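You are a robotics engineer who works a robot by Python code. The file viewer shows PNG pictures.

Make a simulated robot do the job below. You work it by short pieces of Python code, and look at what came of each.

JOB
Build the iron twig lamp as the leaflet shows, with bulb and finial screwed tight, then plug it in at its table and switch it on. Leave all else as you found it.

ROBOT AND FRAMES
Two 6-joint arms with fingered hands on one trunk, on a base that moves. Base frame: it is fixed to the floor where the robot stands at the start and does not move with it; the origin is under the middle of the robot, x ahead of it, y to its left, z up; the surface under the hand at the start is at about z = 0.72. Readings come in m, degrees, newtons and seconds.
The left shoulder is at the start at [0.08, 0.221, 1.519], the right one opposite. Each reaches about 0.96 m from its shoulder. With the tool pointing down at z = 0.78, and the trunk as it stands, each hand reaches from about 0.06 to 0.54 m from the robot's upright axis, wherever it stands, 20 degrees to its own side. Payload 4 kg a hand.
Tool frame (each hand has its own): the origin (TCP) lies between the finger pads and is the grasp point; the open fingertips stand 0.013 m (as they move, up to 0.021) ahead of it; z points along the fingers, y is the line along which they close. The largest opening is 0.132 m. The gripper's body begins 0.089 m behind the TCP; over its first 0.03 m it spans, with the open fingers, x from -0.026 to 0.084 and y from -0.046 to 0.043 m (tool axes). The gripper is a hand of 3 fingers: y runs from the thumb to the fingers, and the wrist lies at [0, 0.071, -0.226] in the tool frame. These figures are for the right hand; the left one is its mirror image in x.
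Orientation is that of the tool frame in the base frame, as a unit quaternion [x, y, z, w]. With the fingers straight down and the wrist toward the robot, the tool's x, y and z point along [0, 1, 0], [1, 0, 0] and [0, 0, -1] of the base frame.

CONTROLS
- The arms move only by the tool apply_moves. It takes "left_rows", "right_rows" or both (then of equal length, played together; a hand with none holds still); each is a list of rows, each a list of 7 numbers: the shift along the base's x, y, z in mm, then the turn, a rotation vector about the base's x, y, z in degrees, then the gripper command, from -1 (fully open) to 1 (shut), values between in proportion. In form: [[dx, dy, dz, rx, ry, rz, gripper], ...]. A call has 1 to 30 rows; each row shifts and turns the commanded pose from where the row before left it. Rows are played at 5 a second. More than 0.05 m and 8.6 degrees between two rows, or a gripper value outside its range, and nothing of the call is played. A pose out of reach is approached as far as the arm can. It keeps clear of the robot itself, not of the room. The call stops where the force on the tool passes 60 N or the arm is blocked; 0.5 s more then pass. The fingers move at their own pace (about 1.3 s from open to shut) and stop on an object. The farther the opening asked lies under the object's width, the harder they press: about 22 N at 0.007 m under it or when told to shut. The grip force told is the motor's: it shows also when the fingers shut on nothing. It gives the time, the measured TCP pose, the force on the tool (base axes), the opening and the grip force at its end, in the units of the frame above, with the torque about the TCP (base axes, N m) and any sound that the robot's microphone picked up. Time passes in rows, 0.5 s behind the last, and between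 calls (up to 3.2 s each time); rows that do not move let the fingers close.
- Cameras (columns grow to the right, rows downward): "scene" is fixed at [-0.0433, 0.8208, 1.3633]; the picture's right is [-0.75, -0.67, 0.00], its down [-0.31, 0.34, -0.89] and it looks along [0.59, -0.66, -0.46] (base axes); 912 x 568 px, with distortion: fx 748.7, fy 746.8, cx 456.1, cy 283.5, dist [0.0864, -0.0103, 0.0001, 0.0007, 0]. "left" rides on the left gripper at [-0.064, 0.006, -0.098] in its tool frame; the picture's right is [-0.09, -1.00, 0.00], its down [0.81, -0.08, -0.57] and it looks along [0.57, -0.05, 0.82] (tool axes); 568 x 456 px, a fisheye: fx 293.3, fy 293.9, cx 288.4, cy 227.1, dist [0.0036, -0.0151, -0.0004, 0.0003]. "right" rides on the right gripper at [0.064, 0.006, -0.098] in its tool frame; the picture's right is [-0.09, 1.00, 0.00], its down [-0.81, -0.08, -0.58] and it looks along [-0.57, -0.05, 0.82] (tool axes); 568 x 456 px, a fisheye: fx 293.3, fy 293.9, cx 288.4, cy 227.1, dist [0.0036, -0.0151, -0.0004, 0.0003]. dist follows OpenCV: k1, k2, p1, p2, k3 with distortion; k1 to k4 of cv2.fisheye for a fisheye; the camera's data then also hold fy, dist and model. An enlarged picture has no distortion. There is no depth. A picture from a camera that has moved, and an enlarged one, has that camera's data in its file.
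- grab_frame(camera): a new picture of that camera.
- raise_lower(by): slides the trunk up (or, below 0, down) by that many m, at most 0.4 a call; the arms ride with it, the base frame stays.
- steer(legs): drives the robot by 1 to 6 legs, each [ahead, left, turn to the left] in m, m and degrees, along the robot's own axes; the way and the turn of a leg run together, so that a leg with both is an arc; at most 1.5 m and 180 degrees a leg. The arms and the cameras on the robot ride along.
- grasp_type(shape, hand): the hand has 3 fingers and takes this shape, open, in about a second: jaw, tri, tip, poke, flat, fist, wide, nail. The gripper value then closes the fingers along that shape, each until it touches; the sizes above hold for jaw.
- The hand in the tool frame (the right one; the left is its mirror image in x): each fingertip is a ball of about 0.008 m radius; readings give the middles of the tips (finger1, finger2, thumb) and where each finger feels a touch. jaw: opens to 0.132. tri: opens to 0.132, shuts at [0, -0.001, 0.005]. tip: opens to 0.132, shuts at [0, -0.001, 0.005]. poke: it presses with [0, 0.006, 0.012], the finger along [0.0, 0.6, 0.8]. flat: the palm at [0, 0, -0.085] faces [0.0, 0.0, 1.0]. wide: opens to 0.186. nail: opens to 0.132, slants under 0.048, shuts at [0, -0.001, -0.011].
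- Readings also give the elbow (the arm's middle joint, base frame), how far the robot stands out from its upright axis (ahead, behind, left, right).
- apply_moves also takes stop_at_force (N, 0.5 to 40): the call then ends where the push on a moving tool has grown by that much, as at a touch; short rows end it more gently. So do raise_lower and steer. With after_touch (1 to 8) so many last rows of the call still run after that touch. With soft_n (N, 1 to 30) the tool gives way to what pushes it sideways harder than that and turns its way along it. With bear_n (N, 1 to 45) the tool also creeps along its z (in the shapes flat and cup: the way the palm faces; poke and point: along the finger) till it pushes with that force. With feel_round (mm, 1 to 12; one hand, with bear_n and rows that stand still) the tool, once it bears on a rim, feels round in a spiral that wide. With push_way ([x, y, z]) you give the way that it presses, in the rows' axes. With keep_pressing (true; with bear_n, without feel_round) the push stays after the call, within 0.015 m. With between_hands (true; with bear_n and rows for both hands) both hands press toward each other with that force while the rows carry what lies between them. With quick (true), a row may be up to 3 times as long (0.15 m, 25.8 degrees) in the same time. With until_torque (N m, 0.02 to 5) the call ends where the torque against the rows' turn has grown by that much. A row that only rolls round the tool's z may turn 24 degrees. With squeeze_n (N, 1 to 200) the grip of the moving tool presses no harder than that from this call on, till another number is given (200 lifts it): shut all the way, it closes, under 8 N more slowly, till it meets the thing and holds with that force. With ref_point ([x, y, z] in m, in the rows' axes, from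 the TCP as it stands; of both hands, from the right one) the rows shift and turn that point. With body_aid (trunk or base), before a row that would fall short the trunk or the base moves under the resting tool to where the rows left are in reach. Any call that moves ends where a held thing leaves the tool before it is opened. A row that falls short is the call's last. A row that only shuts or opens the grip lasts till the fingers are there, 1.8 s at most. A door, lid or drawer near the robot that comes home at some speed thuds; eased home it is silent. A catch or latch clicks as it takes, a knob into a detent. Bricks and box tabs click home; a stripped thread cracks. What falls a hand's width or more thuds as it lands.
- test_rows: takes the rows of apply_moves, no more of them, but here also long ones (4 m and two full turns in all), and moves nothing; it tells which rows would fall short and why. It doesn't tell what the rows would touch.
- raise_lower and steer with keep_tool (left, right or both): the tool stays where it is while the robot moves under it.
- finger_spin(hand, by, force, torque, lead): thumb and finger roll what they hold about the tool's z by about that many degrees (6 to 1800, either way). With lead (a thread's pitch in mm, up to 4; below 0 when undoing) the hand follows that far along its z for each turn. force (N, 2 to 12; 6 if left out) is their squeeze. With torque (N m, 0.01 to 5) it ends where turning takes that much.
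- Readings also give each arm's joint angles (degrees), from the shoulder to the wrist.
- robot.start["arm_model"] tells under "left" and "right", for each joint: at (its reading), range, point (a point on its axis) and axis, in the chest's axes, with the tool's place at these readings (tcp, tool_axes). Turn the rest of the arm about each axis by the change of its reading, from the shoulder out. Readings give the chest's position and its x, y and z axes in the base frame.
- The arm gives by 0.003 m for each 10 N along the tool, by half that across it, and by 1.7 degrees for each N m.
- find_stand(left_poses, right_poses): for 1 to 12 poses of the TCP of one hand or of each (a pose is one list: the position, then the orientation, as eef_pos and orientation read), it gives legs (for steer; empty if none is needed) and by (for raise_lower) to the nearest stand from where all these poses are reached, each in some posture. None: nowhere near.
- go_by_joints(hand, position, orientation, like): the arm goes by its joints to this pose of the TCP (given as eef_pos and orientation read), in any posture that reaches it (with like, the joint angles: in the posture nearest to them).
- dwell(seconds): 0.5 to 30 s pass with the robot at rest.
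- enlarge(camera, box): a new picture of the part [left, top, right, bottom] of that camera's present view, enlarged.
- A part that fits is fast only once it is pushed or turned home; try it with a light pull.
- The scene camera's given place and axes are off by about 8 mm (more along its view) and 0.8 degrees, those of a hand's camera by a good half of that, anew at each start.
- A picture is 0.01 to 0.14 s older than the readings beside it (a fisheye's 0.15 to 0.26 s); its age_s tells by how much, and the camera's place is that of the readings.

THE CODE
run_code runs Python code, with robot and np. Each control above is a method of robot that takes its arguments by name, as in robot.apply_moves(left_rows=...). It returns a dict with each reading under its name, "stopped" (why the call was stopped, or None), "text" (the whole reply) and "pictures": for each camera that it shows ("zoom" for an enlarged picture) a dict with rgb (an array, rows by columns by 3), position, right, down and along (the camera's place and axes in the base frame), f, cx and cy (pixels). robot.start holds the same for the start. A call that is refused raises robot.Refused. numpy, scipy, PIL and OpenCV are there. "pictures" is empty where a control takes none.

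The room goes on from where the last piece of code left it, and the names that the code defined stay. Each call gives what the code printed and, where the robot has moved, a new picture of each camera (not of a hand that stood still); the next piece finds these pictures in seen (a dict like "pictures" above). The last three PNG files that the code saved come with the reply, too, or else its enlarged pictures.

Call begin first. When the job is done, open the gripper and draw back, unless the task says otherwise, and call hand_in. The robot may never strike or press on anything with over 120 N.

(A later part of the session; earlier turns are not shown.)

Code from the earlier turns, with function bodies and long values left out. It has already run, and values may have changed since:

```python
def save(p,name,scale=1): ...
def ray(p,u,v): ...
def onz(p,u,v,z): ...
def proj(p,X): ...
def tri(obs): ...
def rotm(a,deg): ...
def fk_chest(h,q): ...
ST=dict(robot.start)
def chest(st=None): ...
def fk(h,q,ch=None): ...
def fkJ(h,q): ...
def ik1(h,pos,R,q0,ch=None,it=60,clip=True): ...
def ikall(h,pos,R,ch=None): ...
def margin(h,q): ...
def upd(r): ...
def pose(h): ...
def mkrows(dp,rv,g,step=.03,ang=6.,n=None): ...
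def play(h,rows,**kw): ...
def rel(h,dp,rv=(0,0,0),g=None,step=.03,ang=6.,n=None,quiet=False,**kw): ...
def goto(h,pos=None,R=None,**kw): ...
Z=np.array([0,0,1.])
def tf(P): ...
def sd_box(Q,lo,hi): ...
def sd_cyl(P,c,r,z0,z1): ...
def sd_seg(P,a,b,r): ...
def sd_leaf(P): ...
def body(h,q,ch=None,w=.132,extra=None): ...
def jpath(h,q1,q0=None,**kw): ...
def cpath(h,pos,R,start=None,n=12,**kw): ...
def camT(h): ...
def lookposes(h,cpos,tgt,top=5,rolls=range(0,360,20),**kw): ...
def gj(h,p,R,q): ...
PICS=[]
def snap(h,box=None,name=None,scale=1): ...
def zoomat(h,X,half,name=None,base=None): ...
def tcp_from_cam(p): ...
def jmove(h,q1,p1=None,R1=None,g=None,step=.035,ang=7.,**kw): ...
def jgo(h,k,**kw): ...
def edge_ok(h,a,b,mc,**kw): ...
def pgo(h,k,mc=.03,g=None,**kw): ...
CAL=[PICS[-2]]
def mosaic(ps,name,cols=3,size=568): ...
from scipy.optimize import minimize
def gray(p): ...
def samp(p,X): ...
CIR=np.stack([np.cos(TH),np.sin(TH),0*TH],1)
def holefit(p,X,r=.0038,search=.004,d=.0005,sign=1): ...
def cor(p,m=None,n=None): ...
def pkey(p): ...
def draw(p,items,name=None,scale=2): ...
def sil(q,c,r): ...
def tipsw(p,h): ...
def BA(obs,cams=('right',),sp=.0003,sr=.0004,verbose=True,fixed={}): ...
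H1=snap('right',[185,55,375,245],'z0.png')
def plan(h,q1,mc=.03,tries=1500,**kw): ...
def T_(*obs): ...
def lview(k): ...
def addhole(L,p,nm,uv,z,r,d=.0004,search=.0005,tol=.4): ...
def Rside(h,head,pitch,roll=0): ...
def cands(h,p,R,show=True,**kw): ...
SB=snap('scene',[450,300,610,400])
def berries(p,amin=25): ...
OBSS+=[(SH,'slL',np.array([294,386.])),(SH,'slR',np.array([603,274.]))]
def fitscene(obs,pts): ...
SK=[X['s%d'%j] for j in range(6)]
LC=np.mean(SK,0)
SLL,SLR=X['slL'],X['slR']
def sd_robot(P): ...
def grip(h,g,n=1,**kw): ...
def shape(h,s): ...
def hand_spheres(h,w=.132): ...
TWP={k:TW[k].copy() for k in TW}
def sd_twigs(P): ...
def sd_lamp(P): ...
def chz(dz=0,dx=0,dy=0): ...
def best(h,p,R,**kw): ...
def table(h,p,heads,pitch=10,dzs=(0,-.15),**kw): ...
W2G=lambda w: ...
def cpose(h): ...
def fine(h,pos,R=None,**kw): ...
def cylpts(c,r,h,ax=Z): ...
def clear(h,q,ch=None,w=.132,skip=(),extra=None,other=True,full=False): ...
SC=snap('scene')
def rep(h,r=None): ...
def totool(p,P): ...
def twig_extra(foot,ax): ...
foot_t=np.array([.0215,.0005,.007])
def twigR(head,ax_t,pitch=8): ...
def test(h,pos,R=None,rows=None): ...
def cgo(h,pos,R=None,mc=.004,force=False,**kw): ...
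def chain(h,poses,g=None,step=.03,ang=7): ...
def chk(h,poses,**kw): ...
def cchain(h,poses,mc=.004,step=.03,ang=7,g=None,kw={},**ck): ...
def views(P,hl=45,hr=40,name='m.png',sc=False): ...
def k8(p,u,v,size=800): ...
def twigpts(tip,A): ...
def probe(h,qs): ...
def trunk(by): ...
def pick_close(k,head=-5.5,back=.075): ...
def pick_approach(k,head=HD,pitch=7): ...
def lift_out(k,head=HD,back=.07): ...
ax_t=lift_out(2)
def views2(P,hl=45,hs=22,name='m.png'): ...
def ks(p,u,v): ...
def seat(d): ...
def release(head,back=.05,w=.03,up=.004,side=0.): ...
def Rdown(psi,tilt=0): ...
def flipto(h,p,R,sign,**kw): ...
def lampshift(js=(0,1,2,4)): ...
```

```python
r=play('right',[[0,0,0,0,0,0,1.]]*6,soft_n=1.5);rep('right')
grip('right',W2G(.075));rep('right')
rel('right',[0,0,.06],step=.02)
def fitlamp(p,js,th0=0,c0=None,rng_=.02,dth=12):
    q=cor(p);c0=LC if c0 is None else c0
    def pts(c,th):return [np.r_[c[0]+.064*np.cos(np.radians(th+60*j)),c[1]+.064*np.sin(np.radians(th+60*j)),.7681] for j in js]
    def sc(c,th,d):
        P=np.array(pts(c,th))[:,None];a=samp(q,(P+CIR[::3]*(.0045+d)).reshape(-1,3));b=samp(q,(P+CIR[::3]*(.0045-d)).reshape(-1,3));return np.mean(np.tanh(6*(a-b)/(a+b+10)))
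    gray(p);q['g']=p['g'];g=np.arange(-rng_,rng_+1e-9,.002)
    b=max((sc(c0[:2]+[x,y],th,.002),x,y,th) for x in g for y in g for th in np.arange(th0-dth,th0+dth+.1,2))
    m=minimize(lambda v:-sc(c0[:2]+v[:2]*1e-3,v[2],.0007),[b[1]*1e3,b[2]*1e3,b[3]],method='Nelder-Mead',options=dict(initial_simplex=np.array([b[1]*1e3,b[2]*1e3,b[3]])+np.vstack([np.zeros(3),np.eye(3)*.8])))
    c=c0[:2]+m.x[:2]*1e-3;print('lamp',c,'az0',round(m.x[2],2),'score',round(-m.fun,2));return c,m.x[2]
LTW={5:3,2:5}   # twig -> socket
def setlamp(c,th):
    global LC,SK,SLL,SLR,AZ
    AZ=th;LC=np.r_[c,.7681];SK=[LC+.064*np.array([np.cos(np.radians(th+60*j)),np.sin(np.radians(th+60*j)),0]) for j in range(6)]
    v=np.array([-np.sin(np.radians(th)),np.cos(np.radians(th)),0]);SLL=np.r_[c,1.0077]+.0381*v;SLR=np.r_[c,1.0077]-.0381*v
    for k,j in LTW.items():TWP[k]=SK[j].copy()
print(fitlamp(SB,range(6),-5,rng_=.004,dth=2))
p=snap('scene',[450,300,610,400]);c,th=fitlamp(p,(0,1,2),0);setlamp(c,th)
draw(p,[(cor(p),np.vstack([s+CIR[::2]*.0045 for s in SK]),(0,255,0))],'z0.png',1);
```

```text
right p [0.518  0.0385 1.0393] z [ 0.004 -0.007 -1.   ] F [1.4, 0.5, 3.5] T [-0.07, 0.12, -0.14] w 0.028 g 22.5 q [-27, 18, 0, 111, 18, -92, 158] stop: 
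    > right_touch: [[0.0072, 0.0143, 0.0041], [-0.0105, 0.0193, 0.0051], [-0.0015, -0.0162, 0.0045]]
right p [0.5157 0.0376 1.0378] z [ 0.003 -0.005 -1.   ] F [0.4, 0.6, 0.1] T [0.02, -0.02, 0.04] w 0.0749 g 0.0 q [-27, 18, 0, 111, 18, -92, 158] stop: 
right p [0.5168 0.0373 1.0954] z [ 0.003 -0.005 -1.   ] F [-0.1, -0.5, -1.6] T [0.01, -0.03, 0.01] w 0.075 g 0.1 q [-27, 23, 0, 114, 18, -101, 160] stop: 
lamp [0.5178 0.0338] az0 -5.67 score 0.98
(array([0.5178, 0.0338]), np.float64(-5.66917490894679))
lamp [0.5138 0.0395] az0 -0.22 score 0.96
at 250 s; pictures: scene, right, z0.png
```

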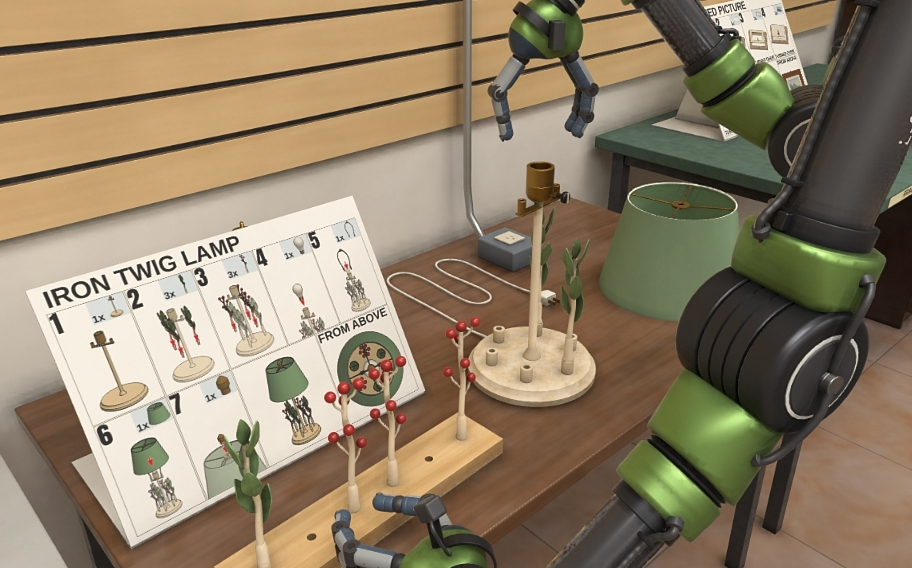

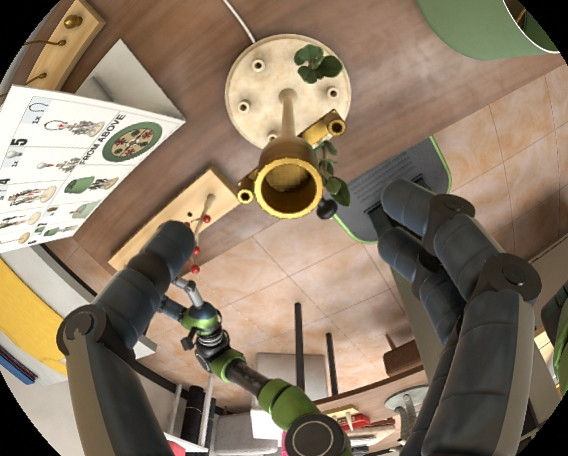

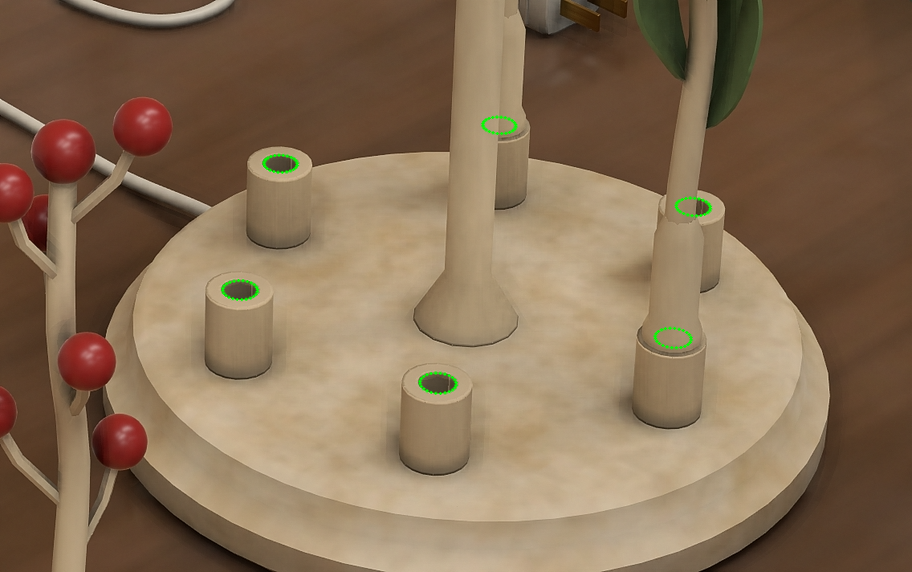

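```python
Fa=PICS[CAL[0]['id']-1];Fb=PICS[H1['id']-1]
print('button',T_((Fa,221,380),(Fb,191,385)))
for uv in((177,363),(153,395),(304,424),(240,388)):print(onz(cor(Fb),*uv,.2),onz(cor(Fb),*uv,.15))
EX=twig_extra(foot_t,ax_t)
for hd in(-12,-16,-20,-24):
    R=twigR(hd,ax_t)
    for dz in (0,.03):
        k=best('left',SK[1]+[0,0,dz]-R@foot_t,R,ch=chz(-.03),other=False,w=.03)
        print('s1',hd,dz,None if k is None else (k['q'].round(),clear('left',k['q'],ch=chz(-.03),w=.02,other=False,full=True)))
def chb(x,y,yaw,z):return (np.array([x,y,z]),rotm(Z,yaw))
TWP2=dict(TWP);TWP[1]=SK[1].copy()
for hd in(130,138,146):
    R=twigR(hd,ax_t);p=SK[0]-R@foot_t
    for (x,y,yaw,z) in((.1,-.37,0,1.3),(.1,-.3,-30,1.3),(.1,-.25,-45,1.3),(.05,-.3,-40,1.25),(.1,-.25,-45,1.4)):
        o=cands('left',p,R,False,ch=chb(x,y,yaw,z),other=False,w=.02)
        print(hd,(x,y,yaw,z),[(k['q'].round().astype(int).tolist(),k['m'],clear('left',k['q'],ch=chb(x,y,yaw,z),w=.02,other=False,full=True,skip=('self',))) for k in o[:1]])
TWP.update(TWP2)
```

```text
button (array([0.1399, 0.1416, 0.213 ]), [0.3, 0.3])
[0.1844 0.2107 0.2   ] [0.1702 0.2214 0.15  ]
[0.0391 0.2487 0.2   ] [0.017  0.2615 0.15  ]
[ 0.1458 -0.2355  0.2   ] [ 0.1294 -0.2489  0.15  ]
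[ 0.1933 -0.0027  0.2   ] [ 0.1795 -0.0035  0.15  ]
s1 -12 0 (array([ -3.,  -8.,   0.,  69., 107., -53., -29.]), {'table': 0.036, 'twigs': 0.012, 'lamp': 0.005, 'stand': 0.049})
s1 -12 0.03 (array([ -3., -11.,   0.,  77., 103., -51., -22.]), {'table': 0.066, 'twigs': -0.007, 'lamp': 0.005, 'stand': 0.071})
s1 -16 0 (array([  0.,  -7.,   0.,  67., 103., -59., -27.]), {'table': 0.036, 'leaflet': 0.079, 'twigs': 0.015, 'lamp': 0.005, 'stand': 0.047})
s1 -16 0.03 (array([  0., -10.,   0.,  76.,  99., -57., -20.]), {'table': 0.066, 'twigs': -0.004, 'lamp': 0.008, 'stand': 0.07})
s1 -20 0 (array([  3.,  -6.,   0.,  66.,  99., -64., -26.]), {'table': 0.036, 'leaflet': 0.076, 'twigs': 0.017, 'lamp': 0.005, 'stand': 0.045})
s1 -20 0.03 (array([  3.,  -9.,   0.,  75.,  96., -64., -19.]), {'table': 0.066, 'twigs': -0.001, 'lamp': 0.01, 'stand': 0.069})
s1 -24 0 (array([  6.,  -4.,   0.,  64.,  95., -70., -25.]), {'table': 0.036, 'leaflet': 0.074, 'twigs': 0.015, 'lamp': 0.005, 'stand': 0.039})
s1 -24 0.03 (array([  6.,  -7.,   0.,  73.,  93., -69., -19.]), {'table': 0.066, 'twigs': 0.001, 'lamp': 0.013, 'stand': 0.063})
130 (0.1, -0.37, 0, 1.3) [([-4, 25, 0, 44, -84, -91, -154], 18, {'table': 0.036, 'twigs': 0.002, 'lamp': 0.005, 'shade': 0.018, 'outlet': 0.025})]
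130 (0.1, -0.3, -30, 1.3) [([25, 5, 0, 72, -84, -93, -162], 10, {'table': 0.036, 'twigs': 0.002, 'lamp': 0.005, 'shade': 0.022, 'outlet': 0.025})]
130 (0.1, -0.25, -45, 1.3) [([40, 0, 0, 78, -84, -94, -163], 9, {'table': 0.036, 'twigs': 0.002, 'lamp': 0.005, 'shade': 0.023, 'outlet': 0.026})]
130 (0.05, -0.3, -40, 1.25) [([40, 7, 0, 78, -85, -90, -171], 1, {'table': 0.036, 'twigs': 0.002, 'lamp': 0.005, 'shade': 0.002, 'outlet': 0.026})]
130 (0.1, -0.25, -45, 1.4) [([40, 9, 0, 48, -83, -91, -142], 24, {'table': 0.036, 'twigs': 0.002, 'lamp': 0.005, 'shade': 0.029, 'outlet': 0.025})]
138 (0.1, -0.37, 0, 1.3) [([-2, 34, 0, 28, -81, -96, -147], 19, {'table': 0.036, 'twigs': 0.009, 'lamp': 0.005, 'shade': 0.031, 'outlet': 0.014})]
138 (0.1, -0.3, -30, 1.3) [([27, 10, 0, 66, -82, -99, -160], 12, {'table': 0.036, 'twigs': 0.009, 'lamp': 0.005, 'shade': 0.025, 'outlet': 0.014})]
138 (0.1, -0.25, -45, 1.3) [([42, 4, 0, 73, -83, -99, -162], 10, {'table': 0.036, 'twigs': 0.009, 'lamp': 0.005, 'shade': 0.025, 'outlet': 0.014})]
138 (0.05, -0.3, -40, 1.25) [([42, 12, 0, 72, -84, -95, -169], 3, {'table': 0.036, 'twigs': 0.009, 'lamp': 0.005, 'shade': 0.007, 'outlet': 0.014})]
138 (0.1, -0.25, -45, 1.4) [([42, 16, 0, 38, -80, -95, -138], 20, {'table': 0.036, 'twigs': 0.009, 'lamp': 0.005, 'shade': 0.047, 'outlet': 0.014})]
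146 (0.1, -0.37, 0, 1.3) []
146 (0.1, -0.3, -30, 1.3) [([30, 15, 0, 59, -80, -104, -158], 11, {'table': 0.036, 'twigs': 0.013, 'lamp': 0.005, 'shade': 0.028, 'outlet': 0.014})]
146 (0.1, -0.25, -45, 1.3) [([45, 9, 0, 67, -81, -104, -160], 11, {'table': 0.036, 'twigs': 0.013, 'lamp': 0.005, 'shade': 0.026, 'outlet': 0.014})]
146 (0.05, -0.3, -40, 1.25) [([44, 17, 0, 65, -83, -101, -166], 6, {'table': 0.036, 'twigs': 0.013, 'lamp': 0.005, 'shade': 0.007, 'outlet': 0.014})]
146 (0.1, -0.25, -45, 1.4) [([45, 24, 0, 23, -76, -98, -132], 17, {'table': 0.036, 'twigs': 0.013, 'lamp': 0.005, 'shade': 0.076, 'outlet': 0.014})]
at 250 s; pictures: none, as the robot has not moved
```

```python
grip('right',-1)
PK=[k for k in cands('right',[.60,-.26,1.08],Rside('right',-10,32),False) if k['q'][5]<0][0]
pgo('right',PK)
trunk(-.09)
cgo('left',[.44,.535,.785],Rside('left',0,7))
grip('left',W2G(.036))
z=pick_approach(1,0)
```

```text
path 1 mc 0.03
right p [ 0.597  -0.2594  1.081 ] z [ 0.832 -0.142 -0.536] F [-0.2, 0.6, 0.4] T [0.04, -0.04, -0.01] w 0.1319 g 0.0 q [14, -3, 0, 126, 46, -73, 71] stop: 
left True [  69.   -3.    0.   75.   78. -108.  -16.] {'table': 0.051, 'twigs': 0.022, 'stand': 0.04}
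right True [ 13.   6.   0. 133.  43. -85.  83.] {}
[0.0018, 0.0004, 1.3369] None
  check {'ok': True, 'clear': (0.008, 'twigs'), 'margin': np.float64(7.0), 'jump': 2, 'q': array([  70.2,   10.6,    0. ,   57.4,   76.8, -106.6,  -20.3])}
left p [0.4403 0.5335 0.7839] z [ 0.992  0.005 -0.123] F [0.1, -0.3, 0.4] T [-0.01, 0.02, 0.01] w 0.0296 g 0.0 q [71, 10, 0, 58, 77, -107, -20] stop: 
  check {'ok': True, 'clear': (0.011, 'twigs'), 'margin': np.float64(8.8), 'jump': 1, 'q': array([  69.9,   12.9,    0. ,   51.5,   76. , -105.5,  -23.9])}
left p [0.4435 0.538  0.7725] z [ 0.992 -0.006 -0.123] F [0.2, -0.6, 0.5] T [0.03, -0.01, 0.01] w 0.0352 g 0.0 q [70, 13, 0, 52, 76, -106, -24] stop: 
left p [0.4783 0.5388 0.7663] z [ 0.993  0.004 -0.116] F [0.2, 0.0, 0.5] T [0.03, -0.02, -0.03] w 0.0352 g 0.0 q [66, 16, 0, 47, 78, -102, -26] stop: 
left p [0.4792 0.5382 0.7628] z [ 0.993  0.004 -0.116] F [-0.1, 0.2, 1.2] T [0.02, -0.03, -0.01] w 0.0356 g 0.1 q [66, 16, 0, 45, 78, -101, -27] stop: stopped in row 7 (left hand): the force on the tool changed by as much as was asked; the commanded pose now li
    > left_touch: [-, [0.0175, 0.0258, 0.0054], -]
foot in tool [ 0.0193 -0.0001  0.0065] [0.4791 0.5377 0.7629]
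at 263 s; pictures: scene, right, left, z0.png
```

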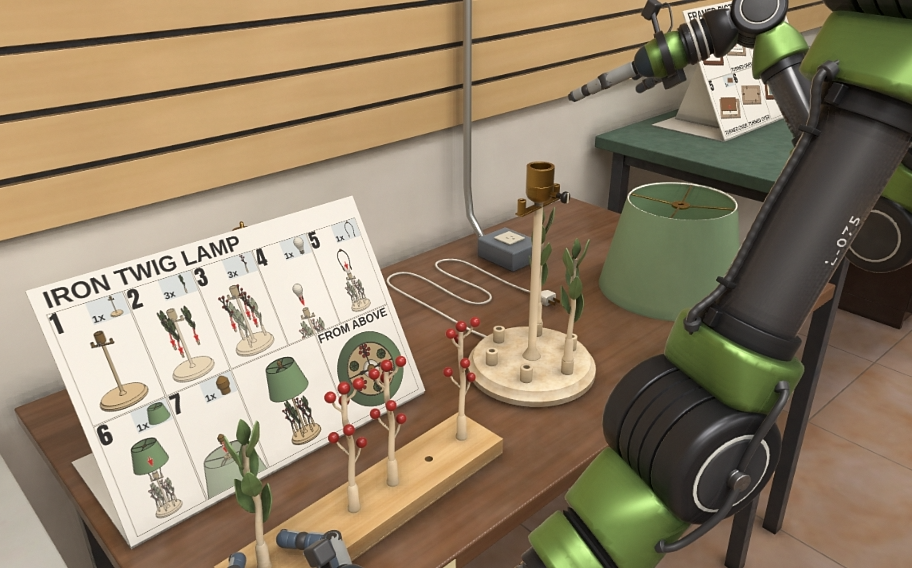

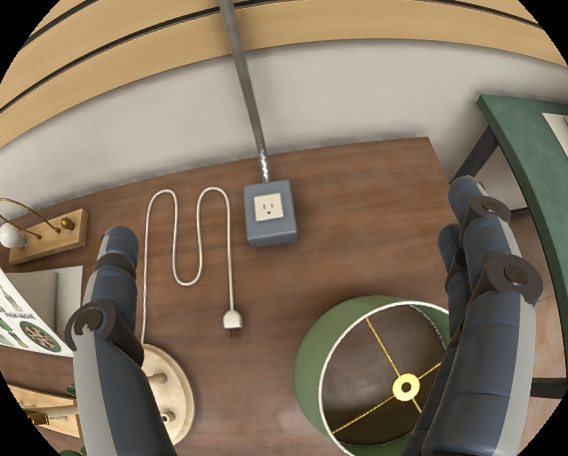

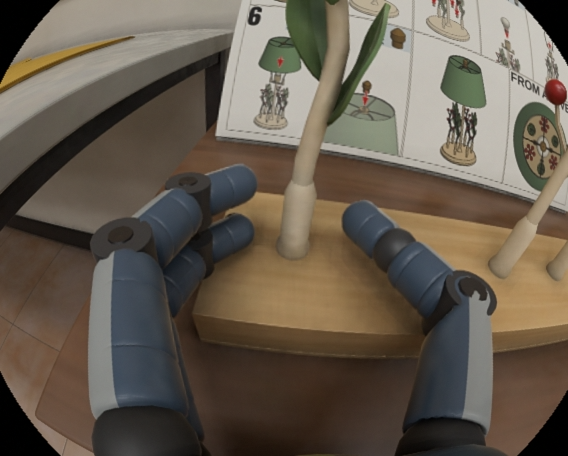

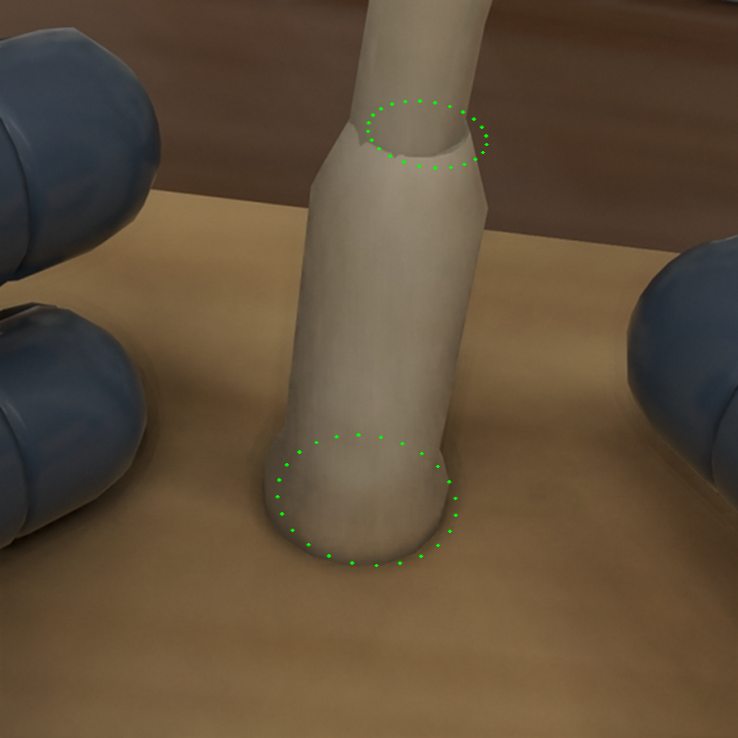

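```python
def closeup(fwd,left,head):
    hv=np.array([np.cos(np.radians(head)),np.sin(np.radians(head)),0])
    rel('left',hv*fwd+np.cross(Z,hv)*left+[0,0,.0007],quiet=True)
    grip('left',W2G(.02));grip('left',1,squeeze_n=11);grip('left',1,3);rep('left')
    t=ST.get('left_touch');print(t)
    assert all(isinstance(x,list) for x in t) and t[0][0]<-.0095 and .002<t[2][2]<.0065
closeup(0.0002,.0004,0)
ax_t=lift_out(1,0)
```

```text
left p [0.4792 0.5392 0.7638] z [ 0.993  0.004 -0.116] F [0.9, -0.6, 0.3] T [0.01, 0.02, 0.0] w 0.0083 g 7.5 q [66, 16, 0, 45, 78, -101, -27] stop: 
    > left_touch: [[-0.0109, 0.0056, 0.004], [0.0131, 0.0076, 0.006], [0.0006, -0.0058, 0.0025]]
[[-0.0109, 0.0056, 0.004], [0.0131, 0.0076, 0.006], [0.0006, -0.0058, 0.0025]]
left p [0.4776 0.5395 0.7694] z [ 0.993  0.006 -0.116] F [-0.8, 0.4, -0.5] T [0.0, 0.02, 0.01] w 0.0083 g 8.2 q [66, 15, 0, 48, 78, -102, -25] stop: 
    > left_touch: [[-0.0116, 0.0061, 0.003], [0.012, 0.0055, 0.0062], [0.0002, -0.0054, 0.0028]]
left p [0.4783 0.5396 0.7829] z [ 0.993  0.006 -0.116] F [0.3, 0.0, -0.9] T [0.02, 0.01, -0.02] w 0.0083 g 7.4 q [66, 14, 0, 53, 79, -102, -22] stop: 
    > left_touch: [[-0.0116, 0.0059, 0.0038], [0.0119, 0.0056, 0.0057], [-0.0002, -0.0065, 0.0035]]
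left p [0.4785 0.5382 0.7993] z [ 0.993  0.006 -0.116] F [0.4, 0.2, 0.4] T [-0.01, -0.02, 0.01] w 0.0083 g 7.1 q [66, 12, 0, 58, 80, -103, -18] stop: 
    > left_touch: [[-0.0107, 0.0072, 0.0044], [0.0123, 0.0069, 0.0052], [-0.0004, -0.0055, 0.0028]]
at 271 s; pictures: scene, left, m.png
```

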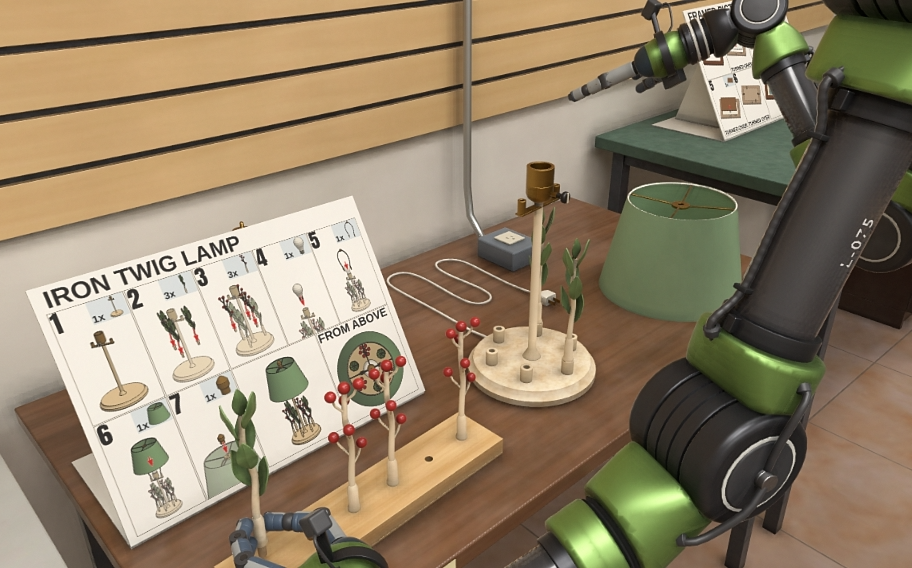

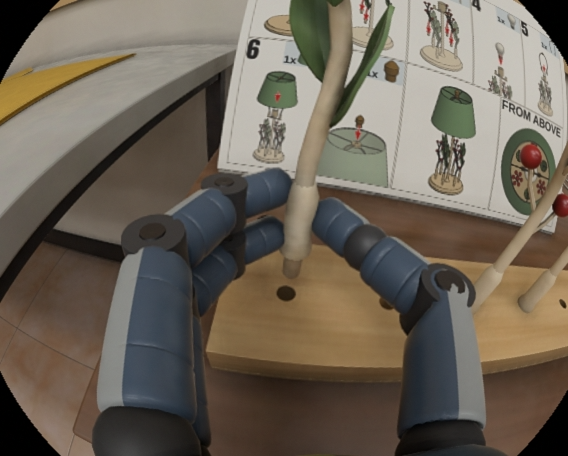

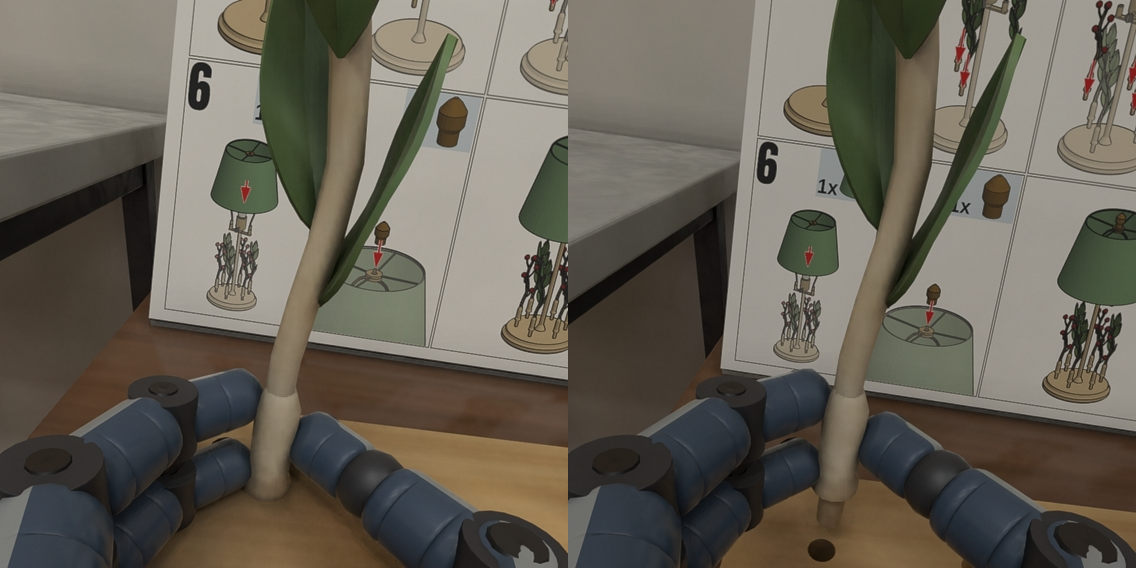

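```python
Fg=snap('left')
EX=twig_extra(foot_t,ax_t)
cchain('left',[([.44,.50,.805],twigR(0,ax_t)),([.41,.44,.805],twigR(0,ax_t))],extra=EX,mc=.002,kw=dict(squeeze_n=14))
trunk(.06)
R1=twigR(-23,ax_t);p1=SK[1]+[0,0,.027]-R1@foot_t
ps=[([.403,.32,.805],twigR(-8,ax_t)),([.403,.2,.81],twigR(-27,ax_t)),([.425,.145,.82],twigR(-27,ax_t)),([.49,.135,.82],twigR(-20,ax_t)),(p1+[-.005,.018,.002],R1),(p1,R1)]
print(chk('left',ps,w=.01,extra=EX))
```

```text
check [((0.015, 'stand'), [68.0, 3.0, 0.0, 70.0, 79.0, -106.0, -14.0]), ((0.011, 'twigs'), [69.0, -7.0, 0.0, 82.0, 79.0, -107.0, -14.0])]
left p [0.4113 0.4411 0.8055] z [ 0.993 -0.004 -0.119] F [-0.1, 0.1, -0.1] T [0.03, 0.0, -0.01] w 0.0082 g 9.2 q [70, -7, 0, 82, 79, -108, -14] stop: 
    > left_touch: [[-0.0113, 0.0058, 0.0031], [0.0122, 0.0055, 0.0065], [0.0008, -0.0061, 0.0026]]
left True [  69.   -2.    0.   65.   76. -105.  -25.] {'table': 0.065, 'twigs': 0.027, 'stand': 0.055}
right True [ 13.  -0.   0. 128.  44. -76.  75.] {}
[0.0018, -0.0006, 1.3937] None
(True, [((0.011, 'twigs'), [61.0, -14.0, 0.0, 77.0, 76.0, -104.0, -25.0]), ((0.008, 'twigs'), [42.0, -17.0, 0.0, 80.0, 76.0, -105.0, -25.0]), ((0.027, 'twigs'), [26.0, -20.0, 0.0, 84.0, 84.0, -91.0, -22.0]), ((0.009, 'twigs'), [14.0, -15.0, 0.0, 81.0, 91.0, -74.0, -20.0]), ((0.011, 'twigs'), [9.0, -8.0, 0.0, 74.0, 92.0, -72.0, -19.0]), ((0.002, 'twigs'), [6.0, -7.0, 0.0, 73.0, 94.0, -69.0, -19.0])])
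at 274 s; pictures: scene, left
```

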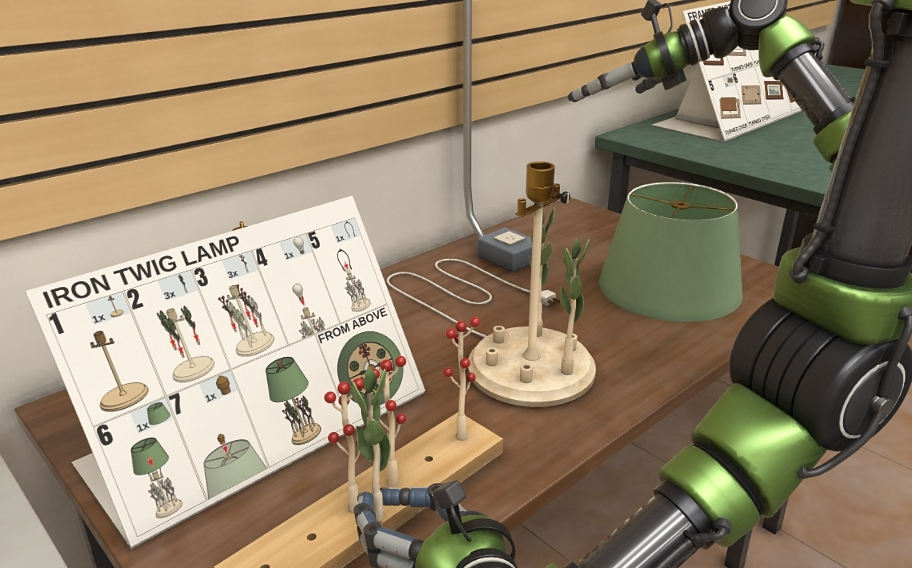

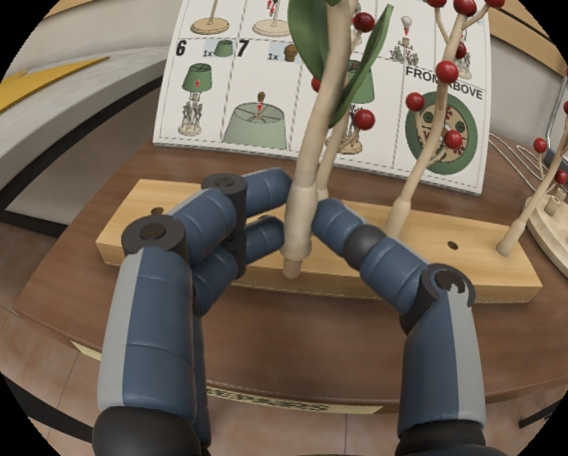

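```python
cchain('left',ps[:3],extra=EX,mc=.002)
cchain('left',ps[3:],extra=EX,mc=0.0,step=.012,kw=dict(stop_at_force=4))
zl,zs=views2(SK[1]+[0,0,.012])
```

```text
check [((0.011, 'twigs'), [61.0, -14.0, 0.0, 77.0, 76.0, -104.0, -25.0]), ((0.008, 'twigs'), [42.0, -17.0, 0.0, 80.0, 76.0, -105.0, -25.0]), ((0.027, 'twigs'), [26.0, -20.0, 0.0, 84.0, 84.0, -91.0, -22.0])]
left p [0.4257 0.1424 0.82  ] z [ 0.884 -0.45  -0.126] F [0.9, -0.1, -1.0] T [0.02, -0.02, -0.01] w 0.0081 g 10.3 q [26, -20, 0, 85, 84, -91, -21] stop: 
    > left_touch: [[-0.0118, 0.0058, 0.0029], [0.0115, 0.0042, 0.0059], [0.0003, -0.0073, 0.0032]]
  check [((0.01, 'twigs'), [14.0, -15.0, 0.0, 81.0, 92.0, -74.0, -20.0]), ((0.011, 'twigs'), [9.0, -8.0, 0.0, 74.0, 92.0, -72.0, -19.0]), ((0.002, 'twigs'), [6.0, -7.0, 0.0, 73.0, 94.0, -68.0, -19.0])]
left p [0.542  0.0983 0.8195] z [ 0.916 -0.385 -0.113] F [-0.3, 0.0, -0.8] T [0.02, -0.01, -0.01] w 0.0081 g 9.6 q [6, -8, 0, 74, 94, -69, -19] stop: 
    > left_touch: [[-0.0103, 0.0059, 0.0032], [0.0108, 0.0066, 0.0052], [0.0008, -0.0064, 0.003]]
at 283 s; pictures: scene, left, m.png
```

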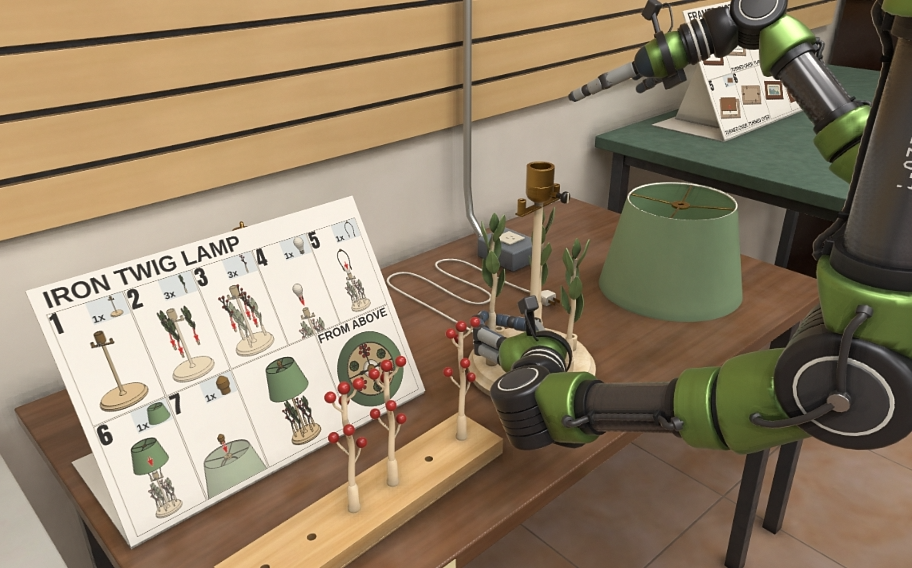

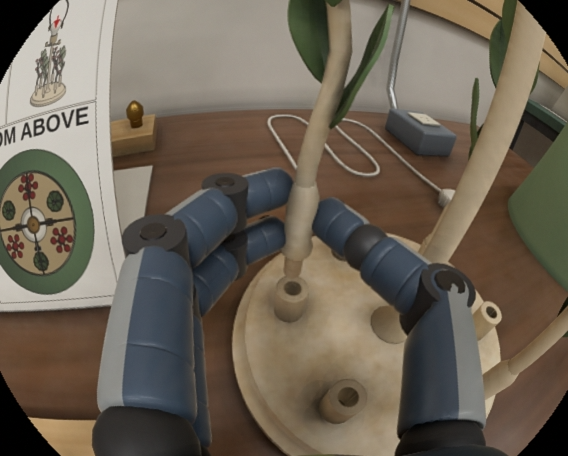

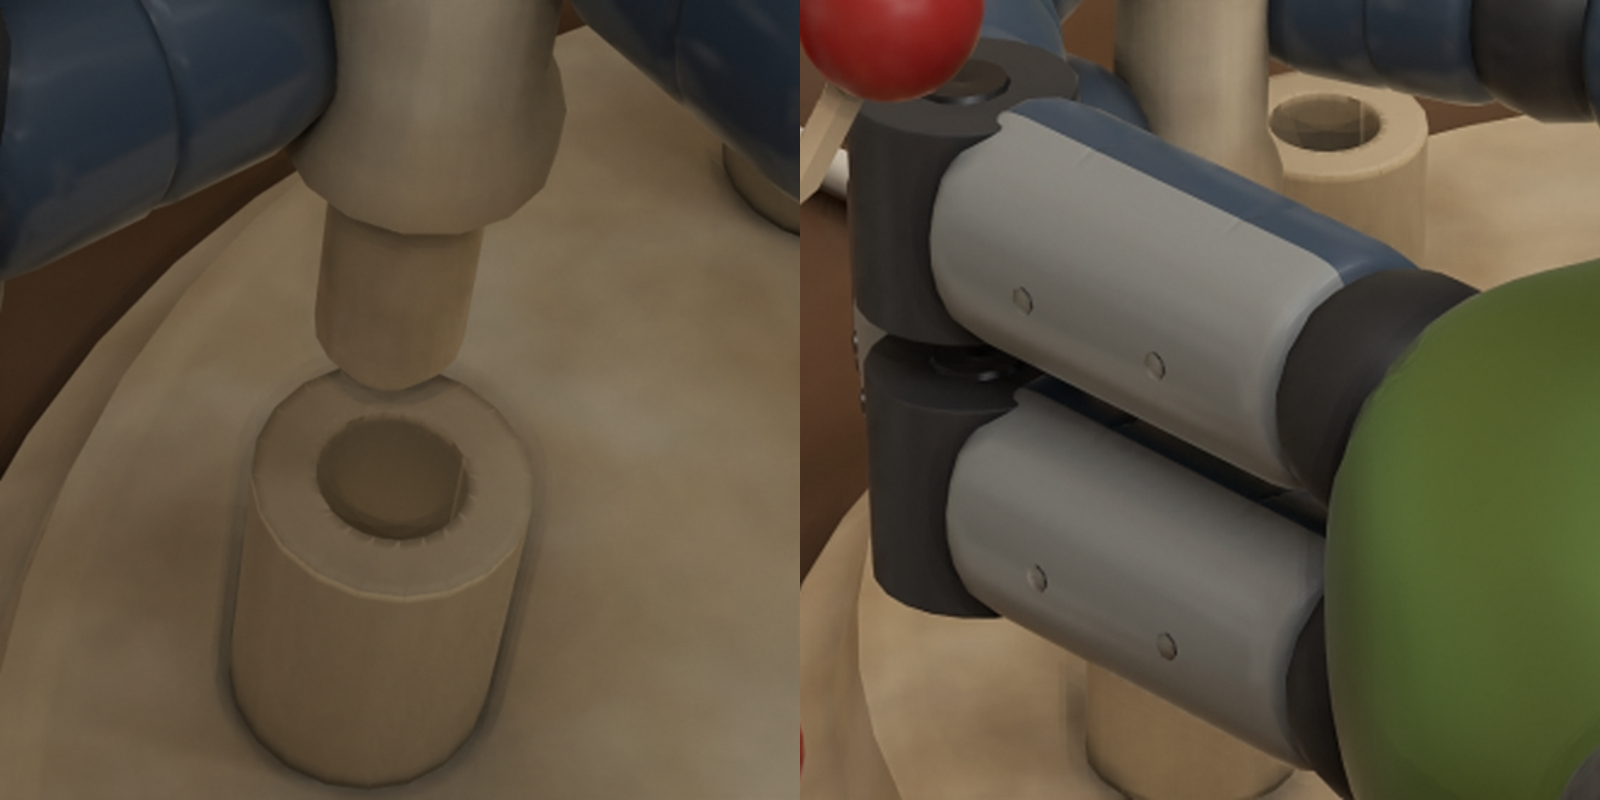

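```python
def mono(zl,tipuv,holeuv,xt=.036):
    q=cor(zl);t,R=tcp_from_cam(zl);o,d=ray(q,*k8(zl,*tipuv)[1:]);s=(xt-(o-t)@R[:,0])/(d@R[:,0]);tip=o+s*d
    hole=onz(q,*k8(zl,*holeuv)[1:],.7681);print('tip_t',totool(zl,tip),'hole',hole,'d',(hole-tip)*1e3);return hole-tip
d=mono(zl,(390,320),(393,477))
rel('left',[d[0],d[1],d[2]+.007],stop_at_force=3)
zl=zoomat('left',SK[1]+[0,0,.01],45,None,cor(snap('left')));mosaic([zl],'m.png',1,800)
```

```text
tip_t [ 0.036  -0.001   0.0107] hole [0.5478 0.0929 0.7681] d [ -0.6199  -1.7125 -15.0014]
left p [0.5418 0.0958 0.8127] z [ 0.916 -0.385 -0.113] F [0.4, -0.1, 0.0] T [-0.03, -0.03, 0.0] w 0.0081 g 9.5 q [6, -8, 0, 72, 94, -68, -21] stop: 
    > left_touch: [[-0.0111, 0.0061, 0.0035], [0.0107, 0.0062, 0.0064], [-0.0011, -0.0058, 0.0032]]
at 284 s; pictures: scene, left, m.png
```

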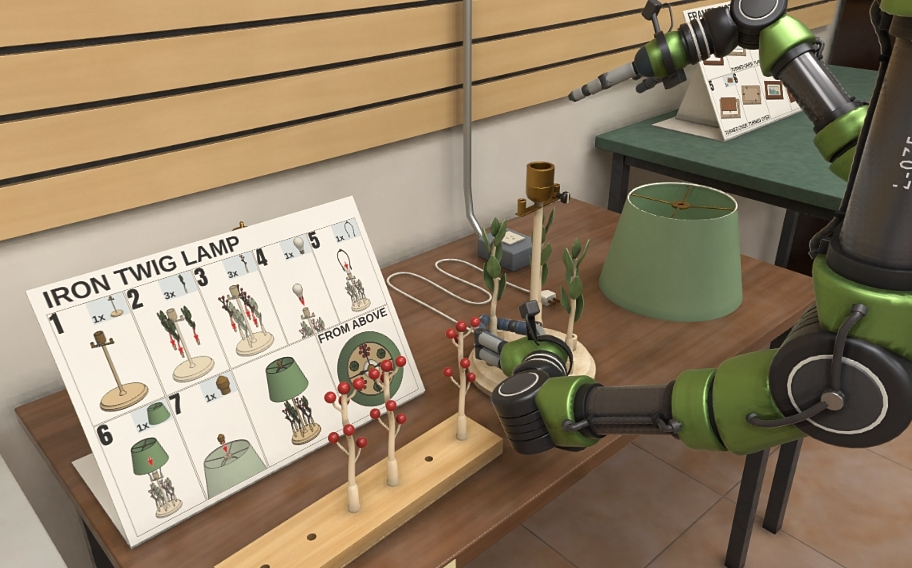

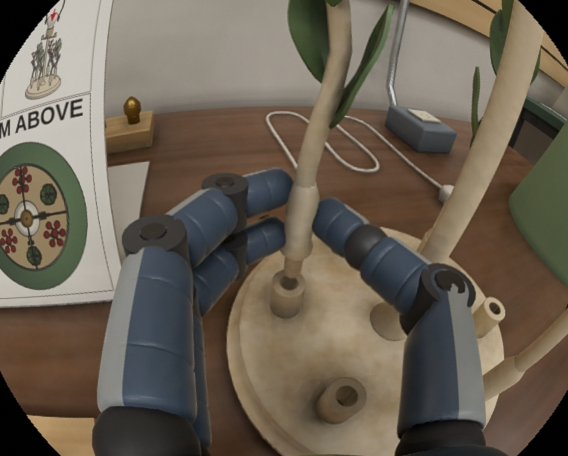

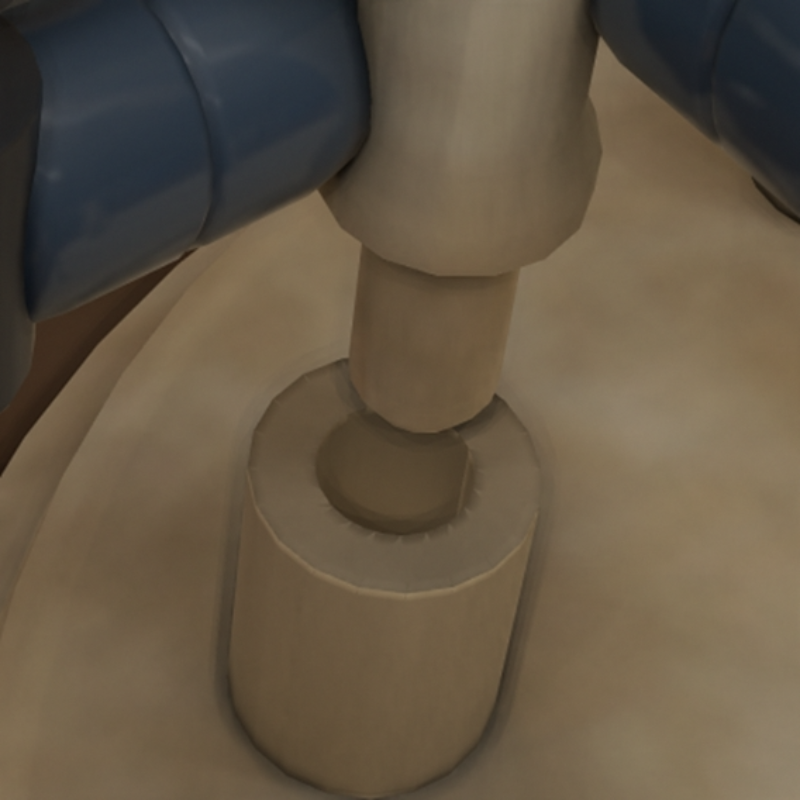

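```python
d=mono(zl,(424,362),(393,470))
r=seat(d)
zl=zoomat('left',SK[1]+[0,0,.005],45,None,cor(snap('left')));mosaic([zl],'m.png',1,800)
```

```text
tip_t [ 0.036  -0.001   0.0107] hole [0.5475 0.0934 0.7681] d [-1.3322  1.6411 -7.7574]
left p [0.5393 0.0968 0.7913] z [ 0.915 -0.388 -0.112] F [0.7, 0.0, 0.5] T [0.03, 0.0, 0.02] w 0.0081 g 9.7 q [6, -6, 0, 67, 96, -69, -25] stop: 
    > left_touch: [[-0.0116, 0.0067, 0.0029], [0.0119, 0.0055, 0.0059], [-0.0001, -0.0065, 0.003]]
left p [0.5413 0.0952 0.7881] z [ 0.915 -0.387 -0.115] F [2.3, -2.2, 1.5] T [0.06, 0.01, -0.01] w 0.0092 g 22.1 q [6, -5, 0, 65, 96, -69, -26] stop: stopped in row 9 (left hand): the force on the tool changed by as much as was asked; the commanded pose now li
    > left_touch: [[-0.0115, 0.0063, 0.0037], [0.0122, 0.0061, 0.0052], [0.0002, -0.0054, 0.0027]]
    > heard: snap
at 290 s; pictures: scene, left, m.png
```

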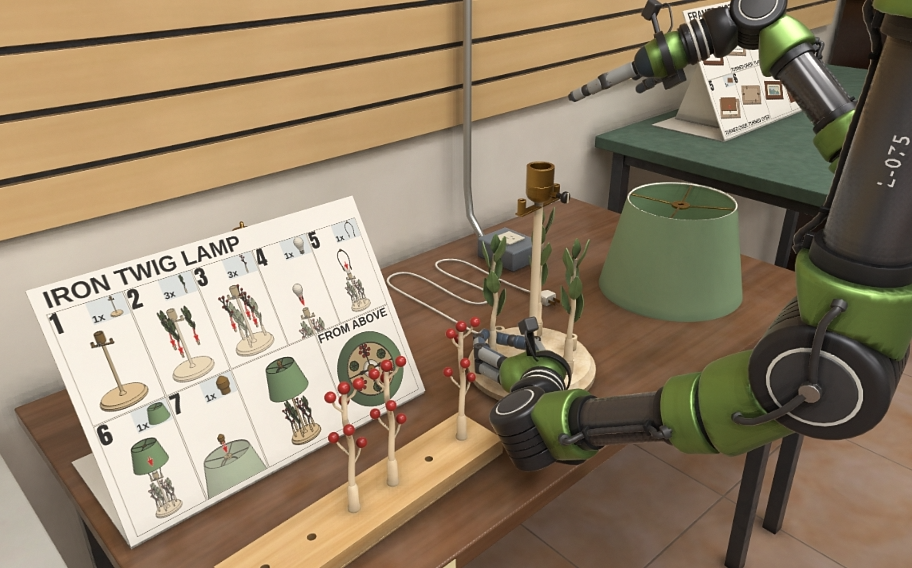

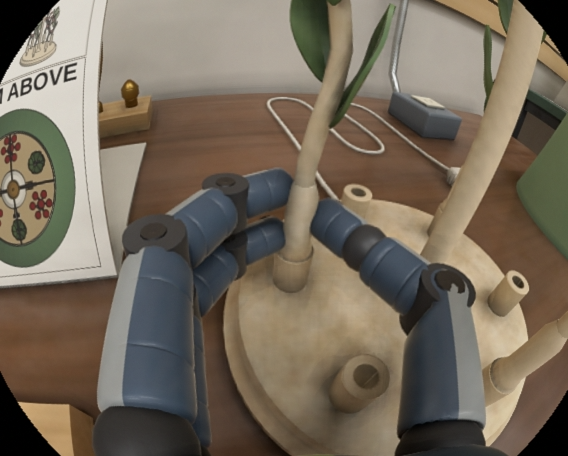

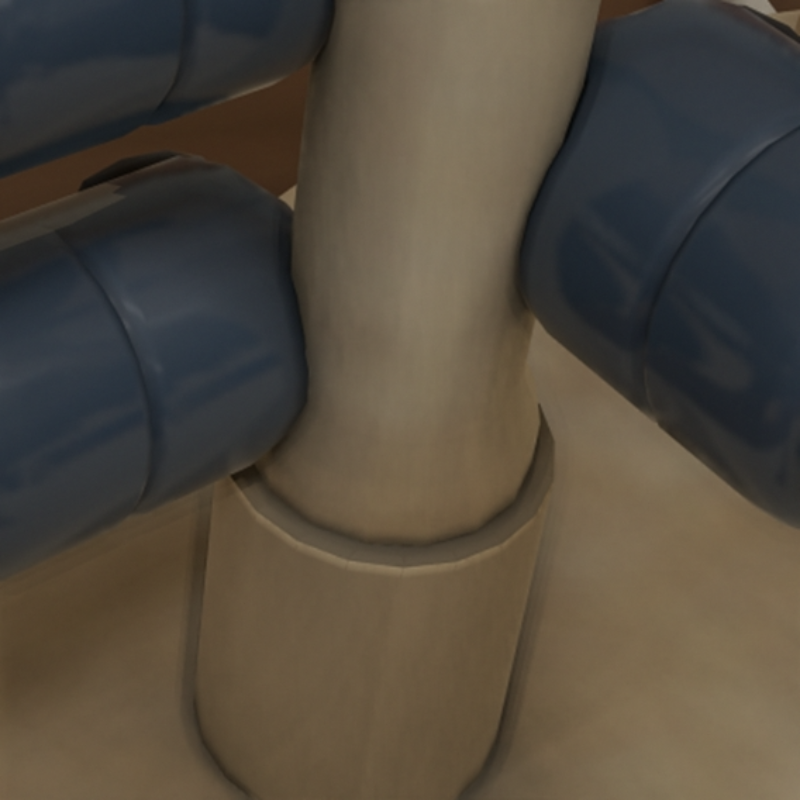

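```python
release(-23,.03,side=.004);LTW[1]=1;TWP[1]=SK[1].copy()
cchain('left',[([.47,.135,.805],Rside('left',-24,7)),([.42,.15,.80],Rside('left',-27,7)),([.408,.2,.795],Rside('left',-22,7)),([.425,.25,.78],Rside('left',-8,7))],mc=.002)
grip('left',W2G(.036))
z=pick_approach(6,-6)
```

```text
left p [0.5412 0.0952 0.7883] z [ 0.916 -0.383 -0.119] F [3.6, -1.8, -0.8] T [0.06, 0.03, -0.01] w 0.0092 g 21.9 q [6, -5, 0, 66, 96, -69, -26] stop: stopped in row 5 (left hand): the force on the tool changed by as much as was asked; the commanded pose now li
    > left_touch: [[-0.0114, 0.0059, 0.0027], [0.0119, 0.0062, 0.0053], [-0.001, -0.0063, 0.003]]
PULL held
left p [0.514  0.1133 0.7961] z [ 0.916 -0.385 -0.116] F [0.3, -0.8, 0.3] T [0.0, -0.01, 0.04] w 0.028 g 0.1 q [10, -10, 0, 72, 93, -73, -24] stop: 
  check [((0.011, 'twigs'), [18.0, -15.0, 0.0, 78.0, 89.0, -80.0, -22.0]), ((0.012, 'twigs'), [28.0, -18.0, 0.0, 79.0, 83.0, -92.0, -25.0]), ((0.021, 'twigs'), [41.0, -18.0, 0.0, 78.0, 79.0, -98.0, -27.0]), ((0.007, 'twigs'), [44.0, -18.0, 0.0, 75.0, 84.0, -89.0, -28.0])]
left p [0.4238 0.2491 0.7824] z [ 0.982 -0.147 -0.122] F [-0.5, -0.8, 0.6] T [-0.02, -0.02, 0.0] w 0.0282 g 0.0 q [45, -18, 0, 76, 84, -90, -29] stop: 
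  check {'ok': True, 'clear': (0.006, 'stand'), 'margin': np.float64(26.2), 'jump': 1, 'q': array([ 42.5, -17. ,   0. ,  72.2,  86.3, -85.8, -30. ])}
left p [0.4307 0.253  0.7698] z [ 0.987 -0.107 -0.122] F [0.0, 0.3, -0.5] T [0.02, 0.05, 0.0] w 0.0341 g 0.1 q [44, -17, 0, 72, 86, -87, -30] stop: 
left p [0.4649 0.2474 0.7672] z [ 0.988 -0.099 -0.119] F [-0.3, -0.3, 0.1] T [0.0, 0.01, 0.01] w 0.0341 g 0.0 q [35, -14, 0, 69, 91, -80, -30] stop: 
left p [0.465  0.2479 0.7626] z [ 0.988 -0.098 -0.119] F [0.5, 0.3, 0.6] T [0.04, 0.0, 0.0] w 0.0342 g 0.1 q [36, -13, 0, 68, 91, -80, -31] stop: stopped in row 6 (left hand): the force on the tool changed by as much as was asked; the commanded pose now li
    > left_touch: [-, [0.0186, 0.026, 0.006], -]
foot in tool [0.0219 0.0003 0.0056] [0.4667 0.248  0.7654]
at 302 s; pictures: scene, left, z0.png
```

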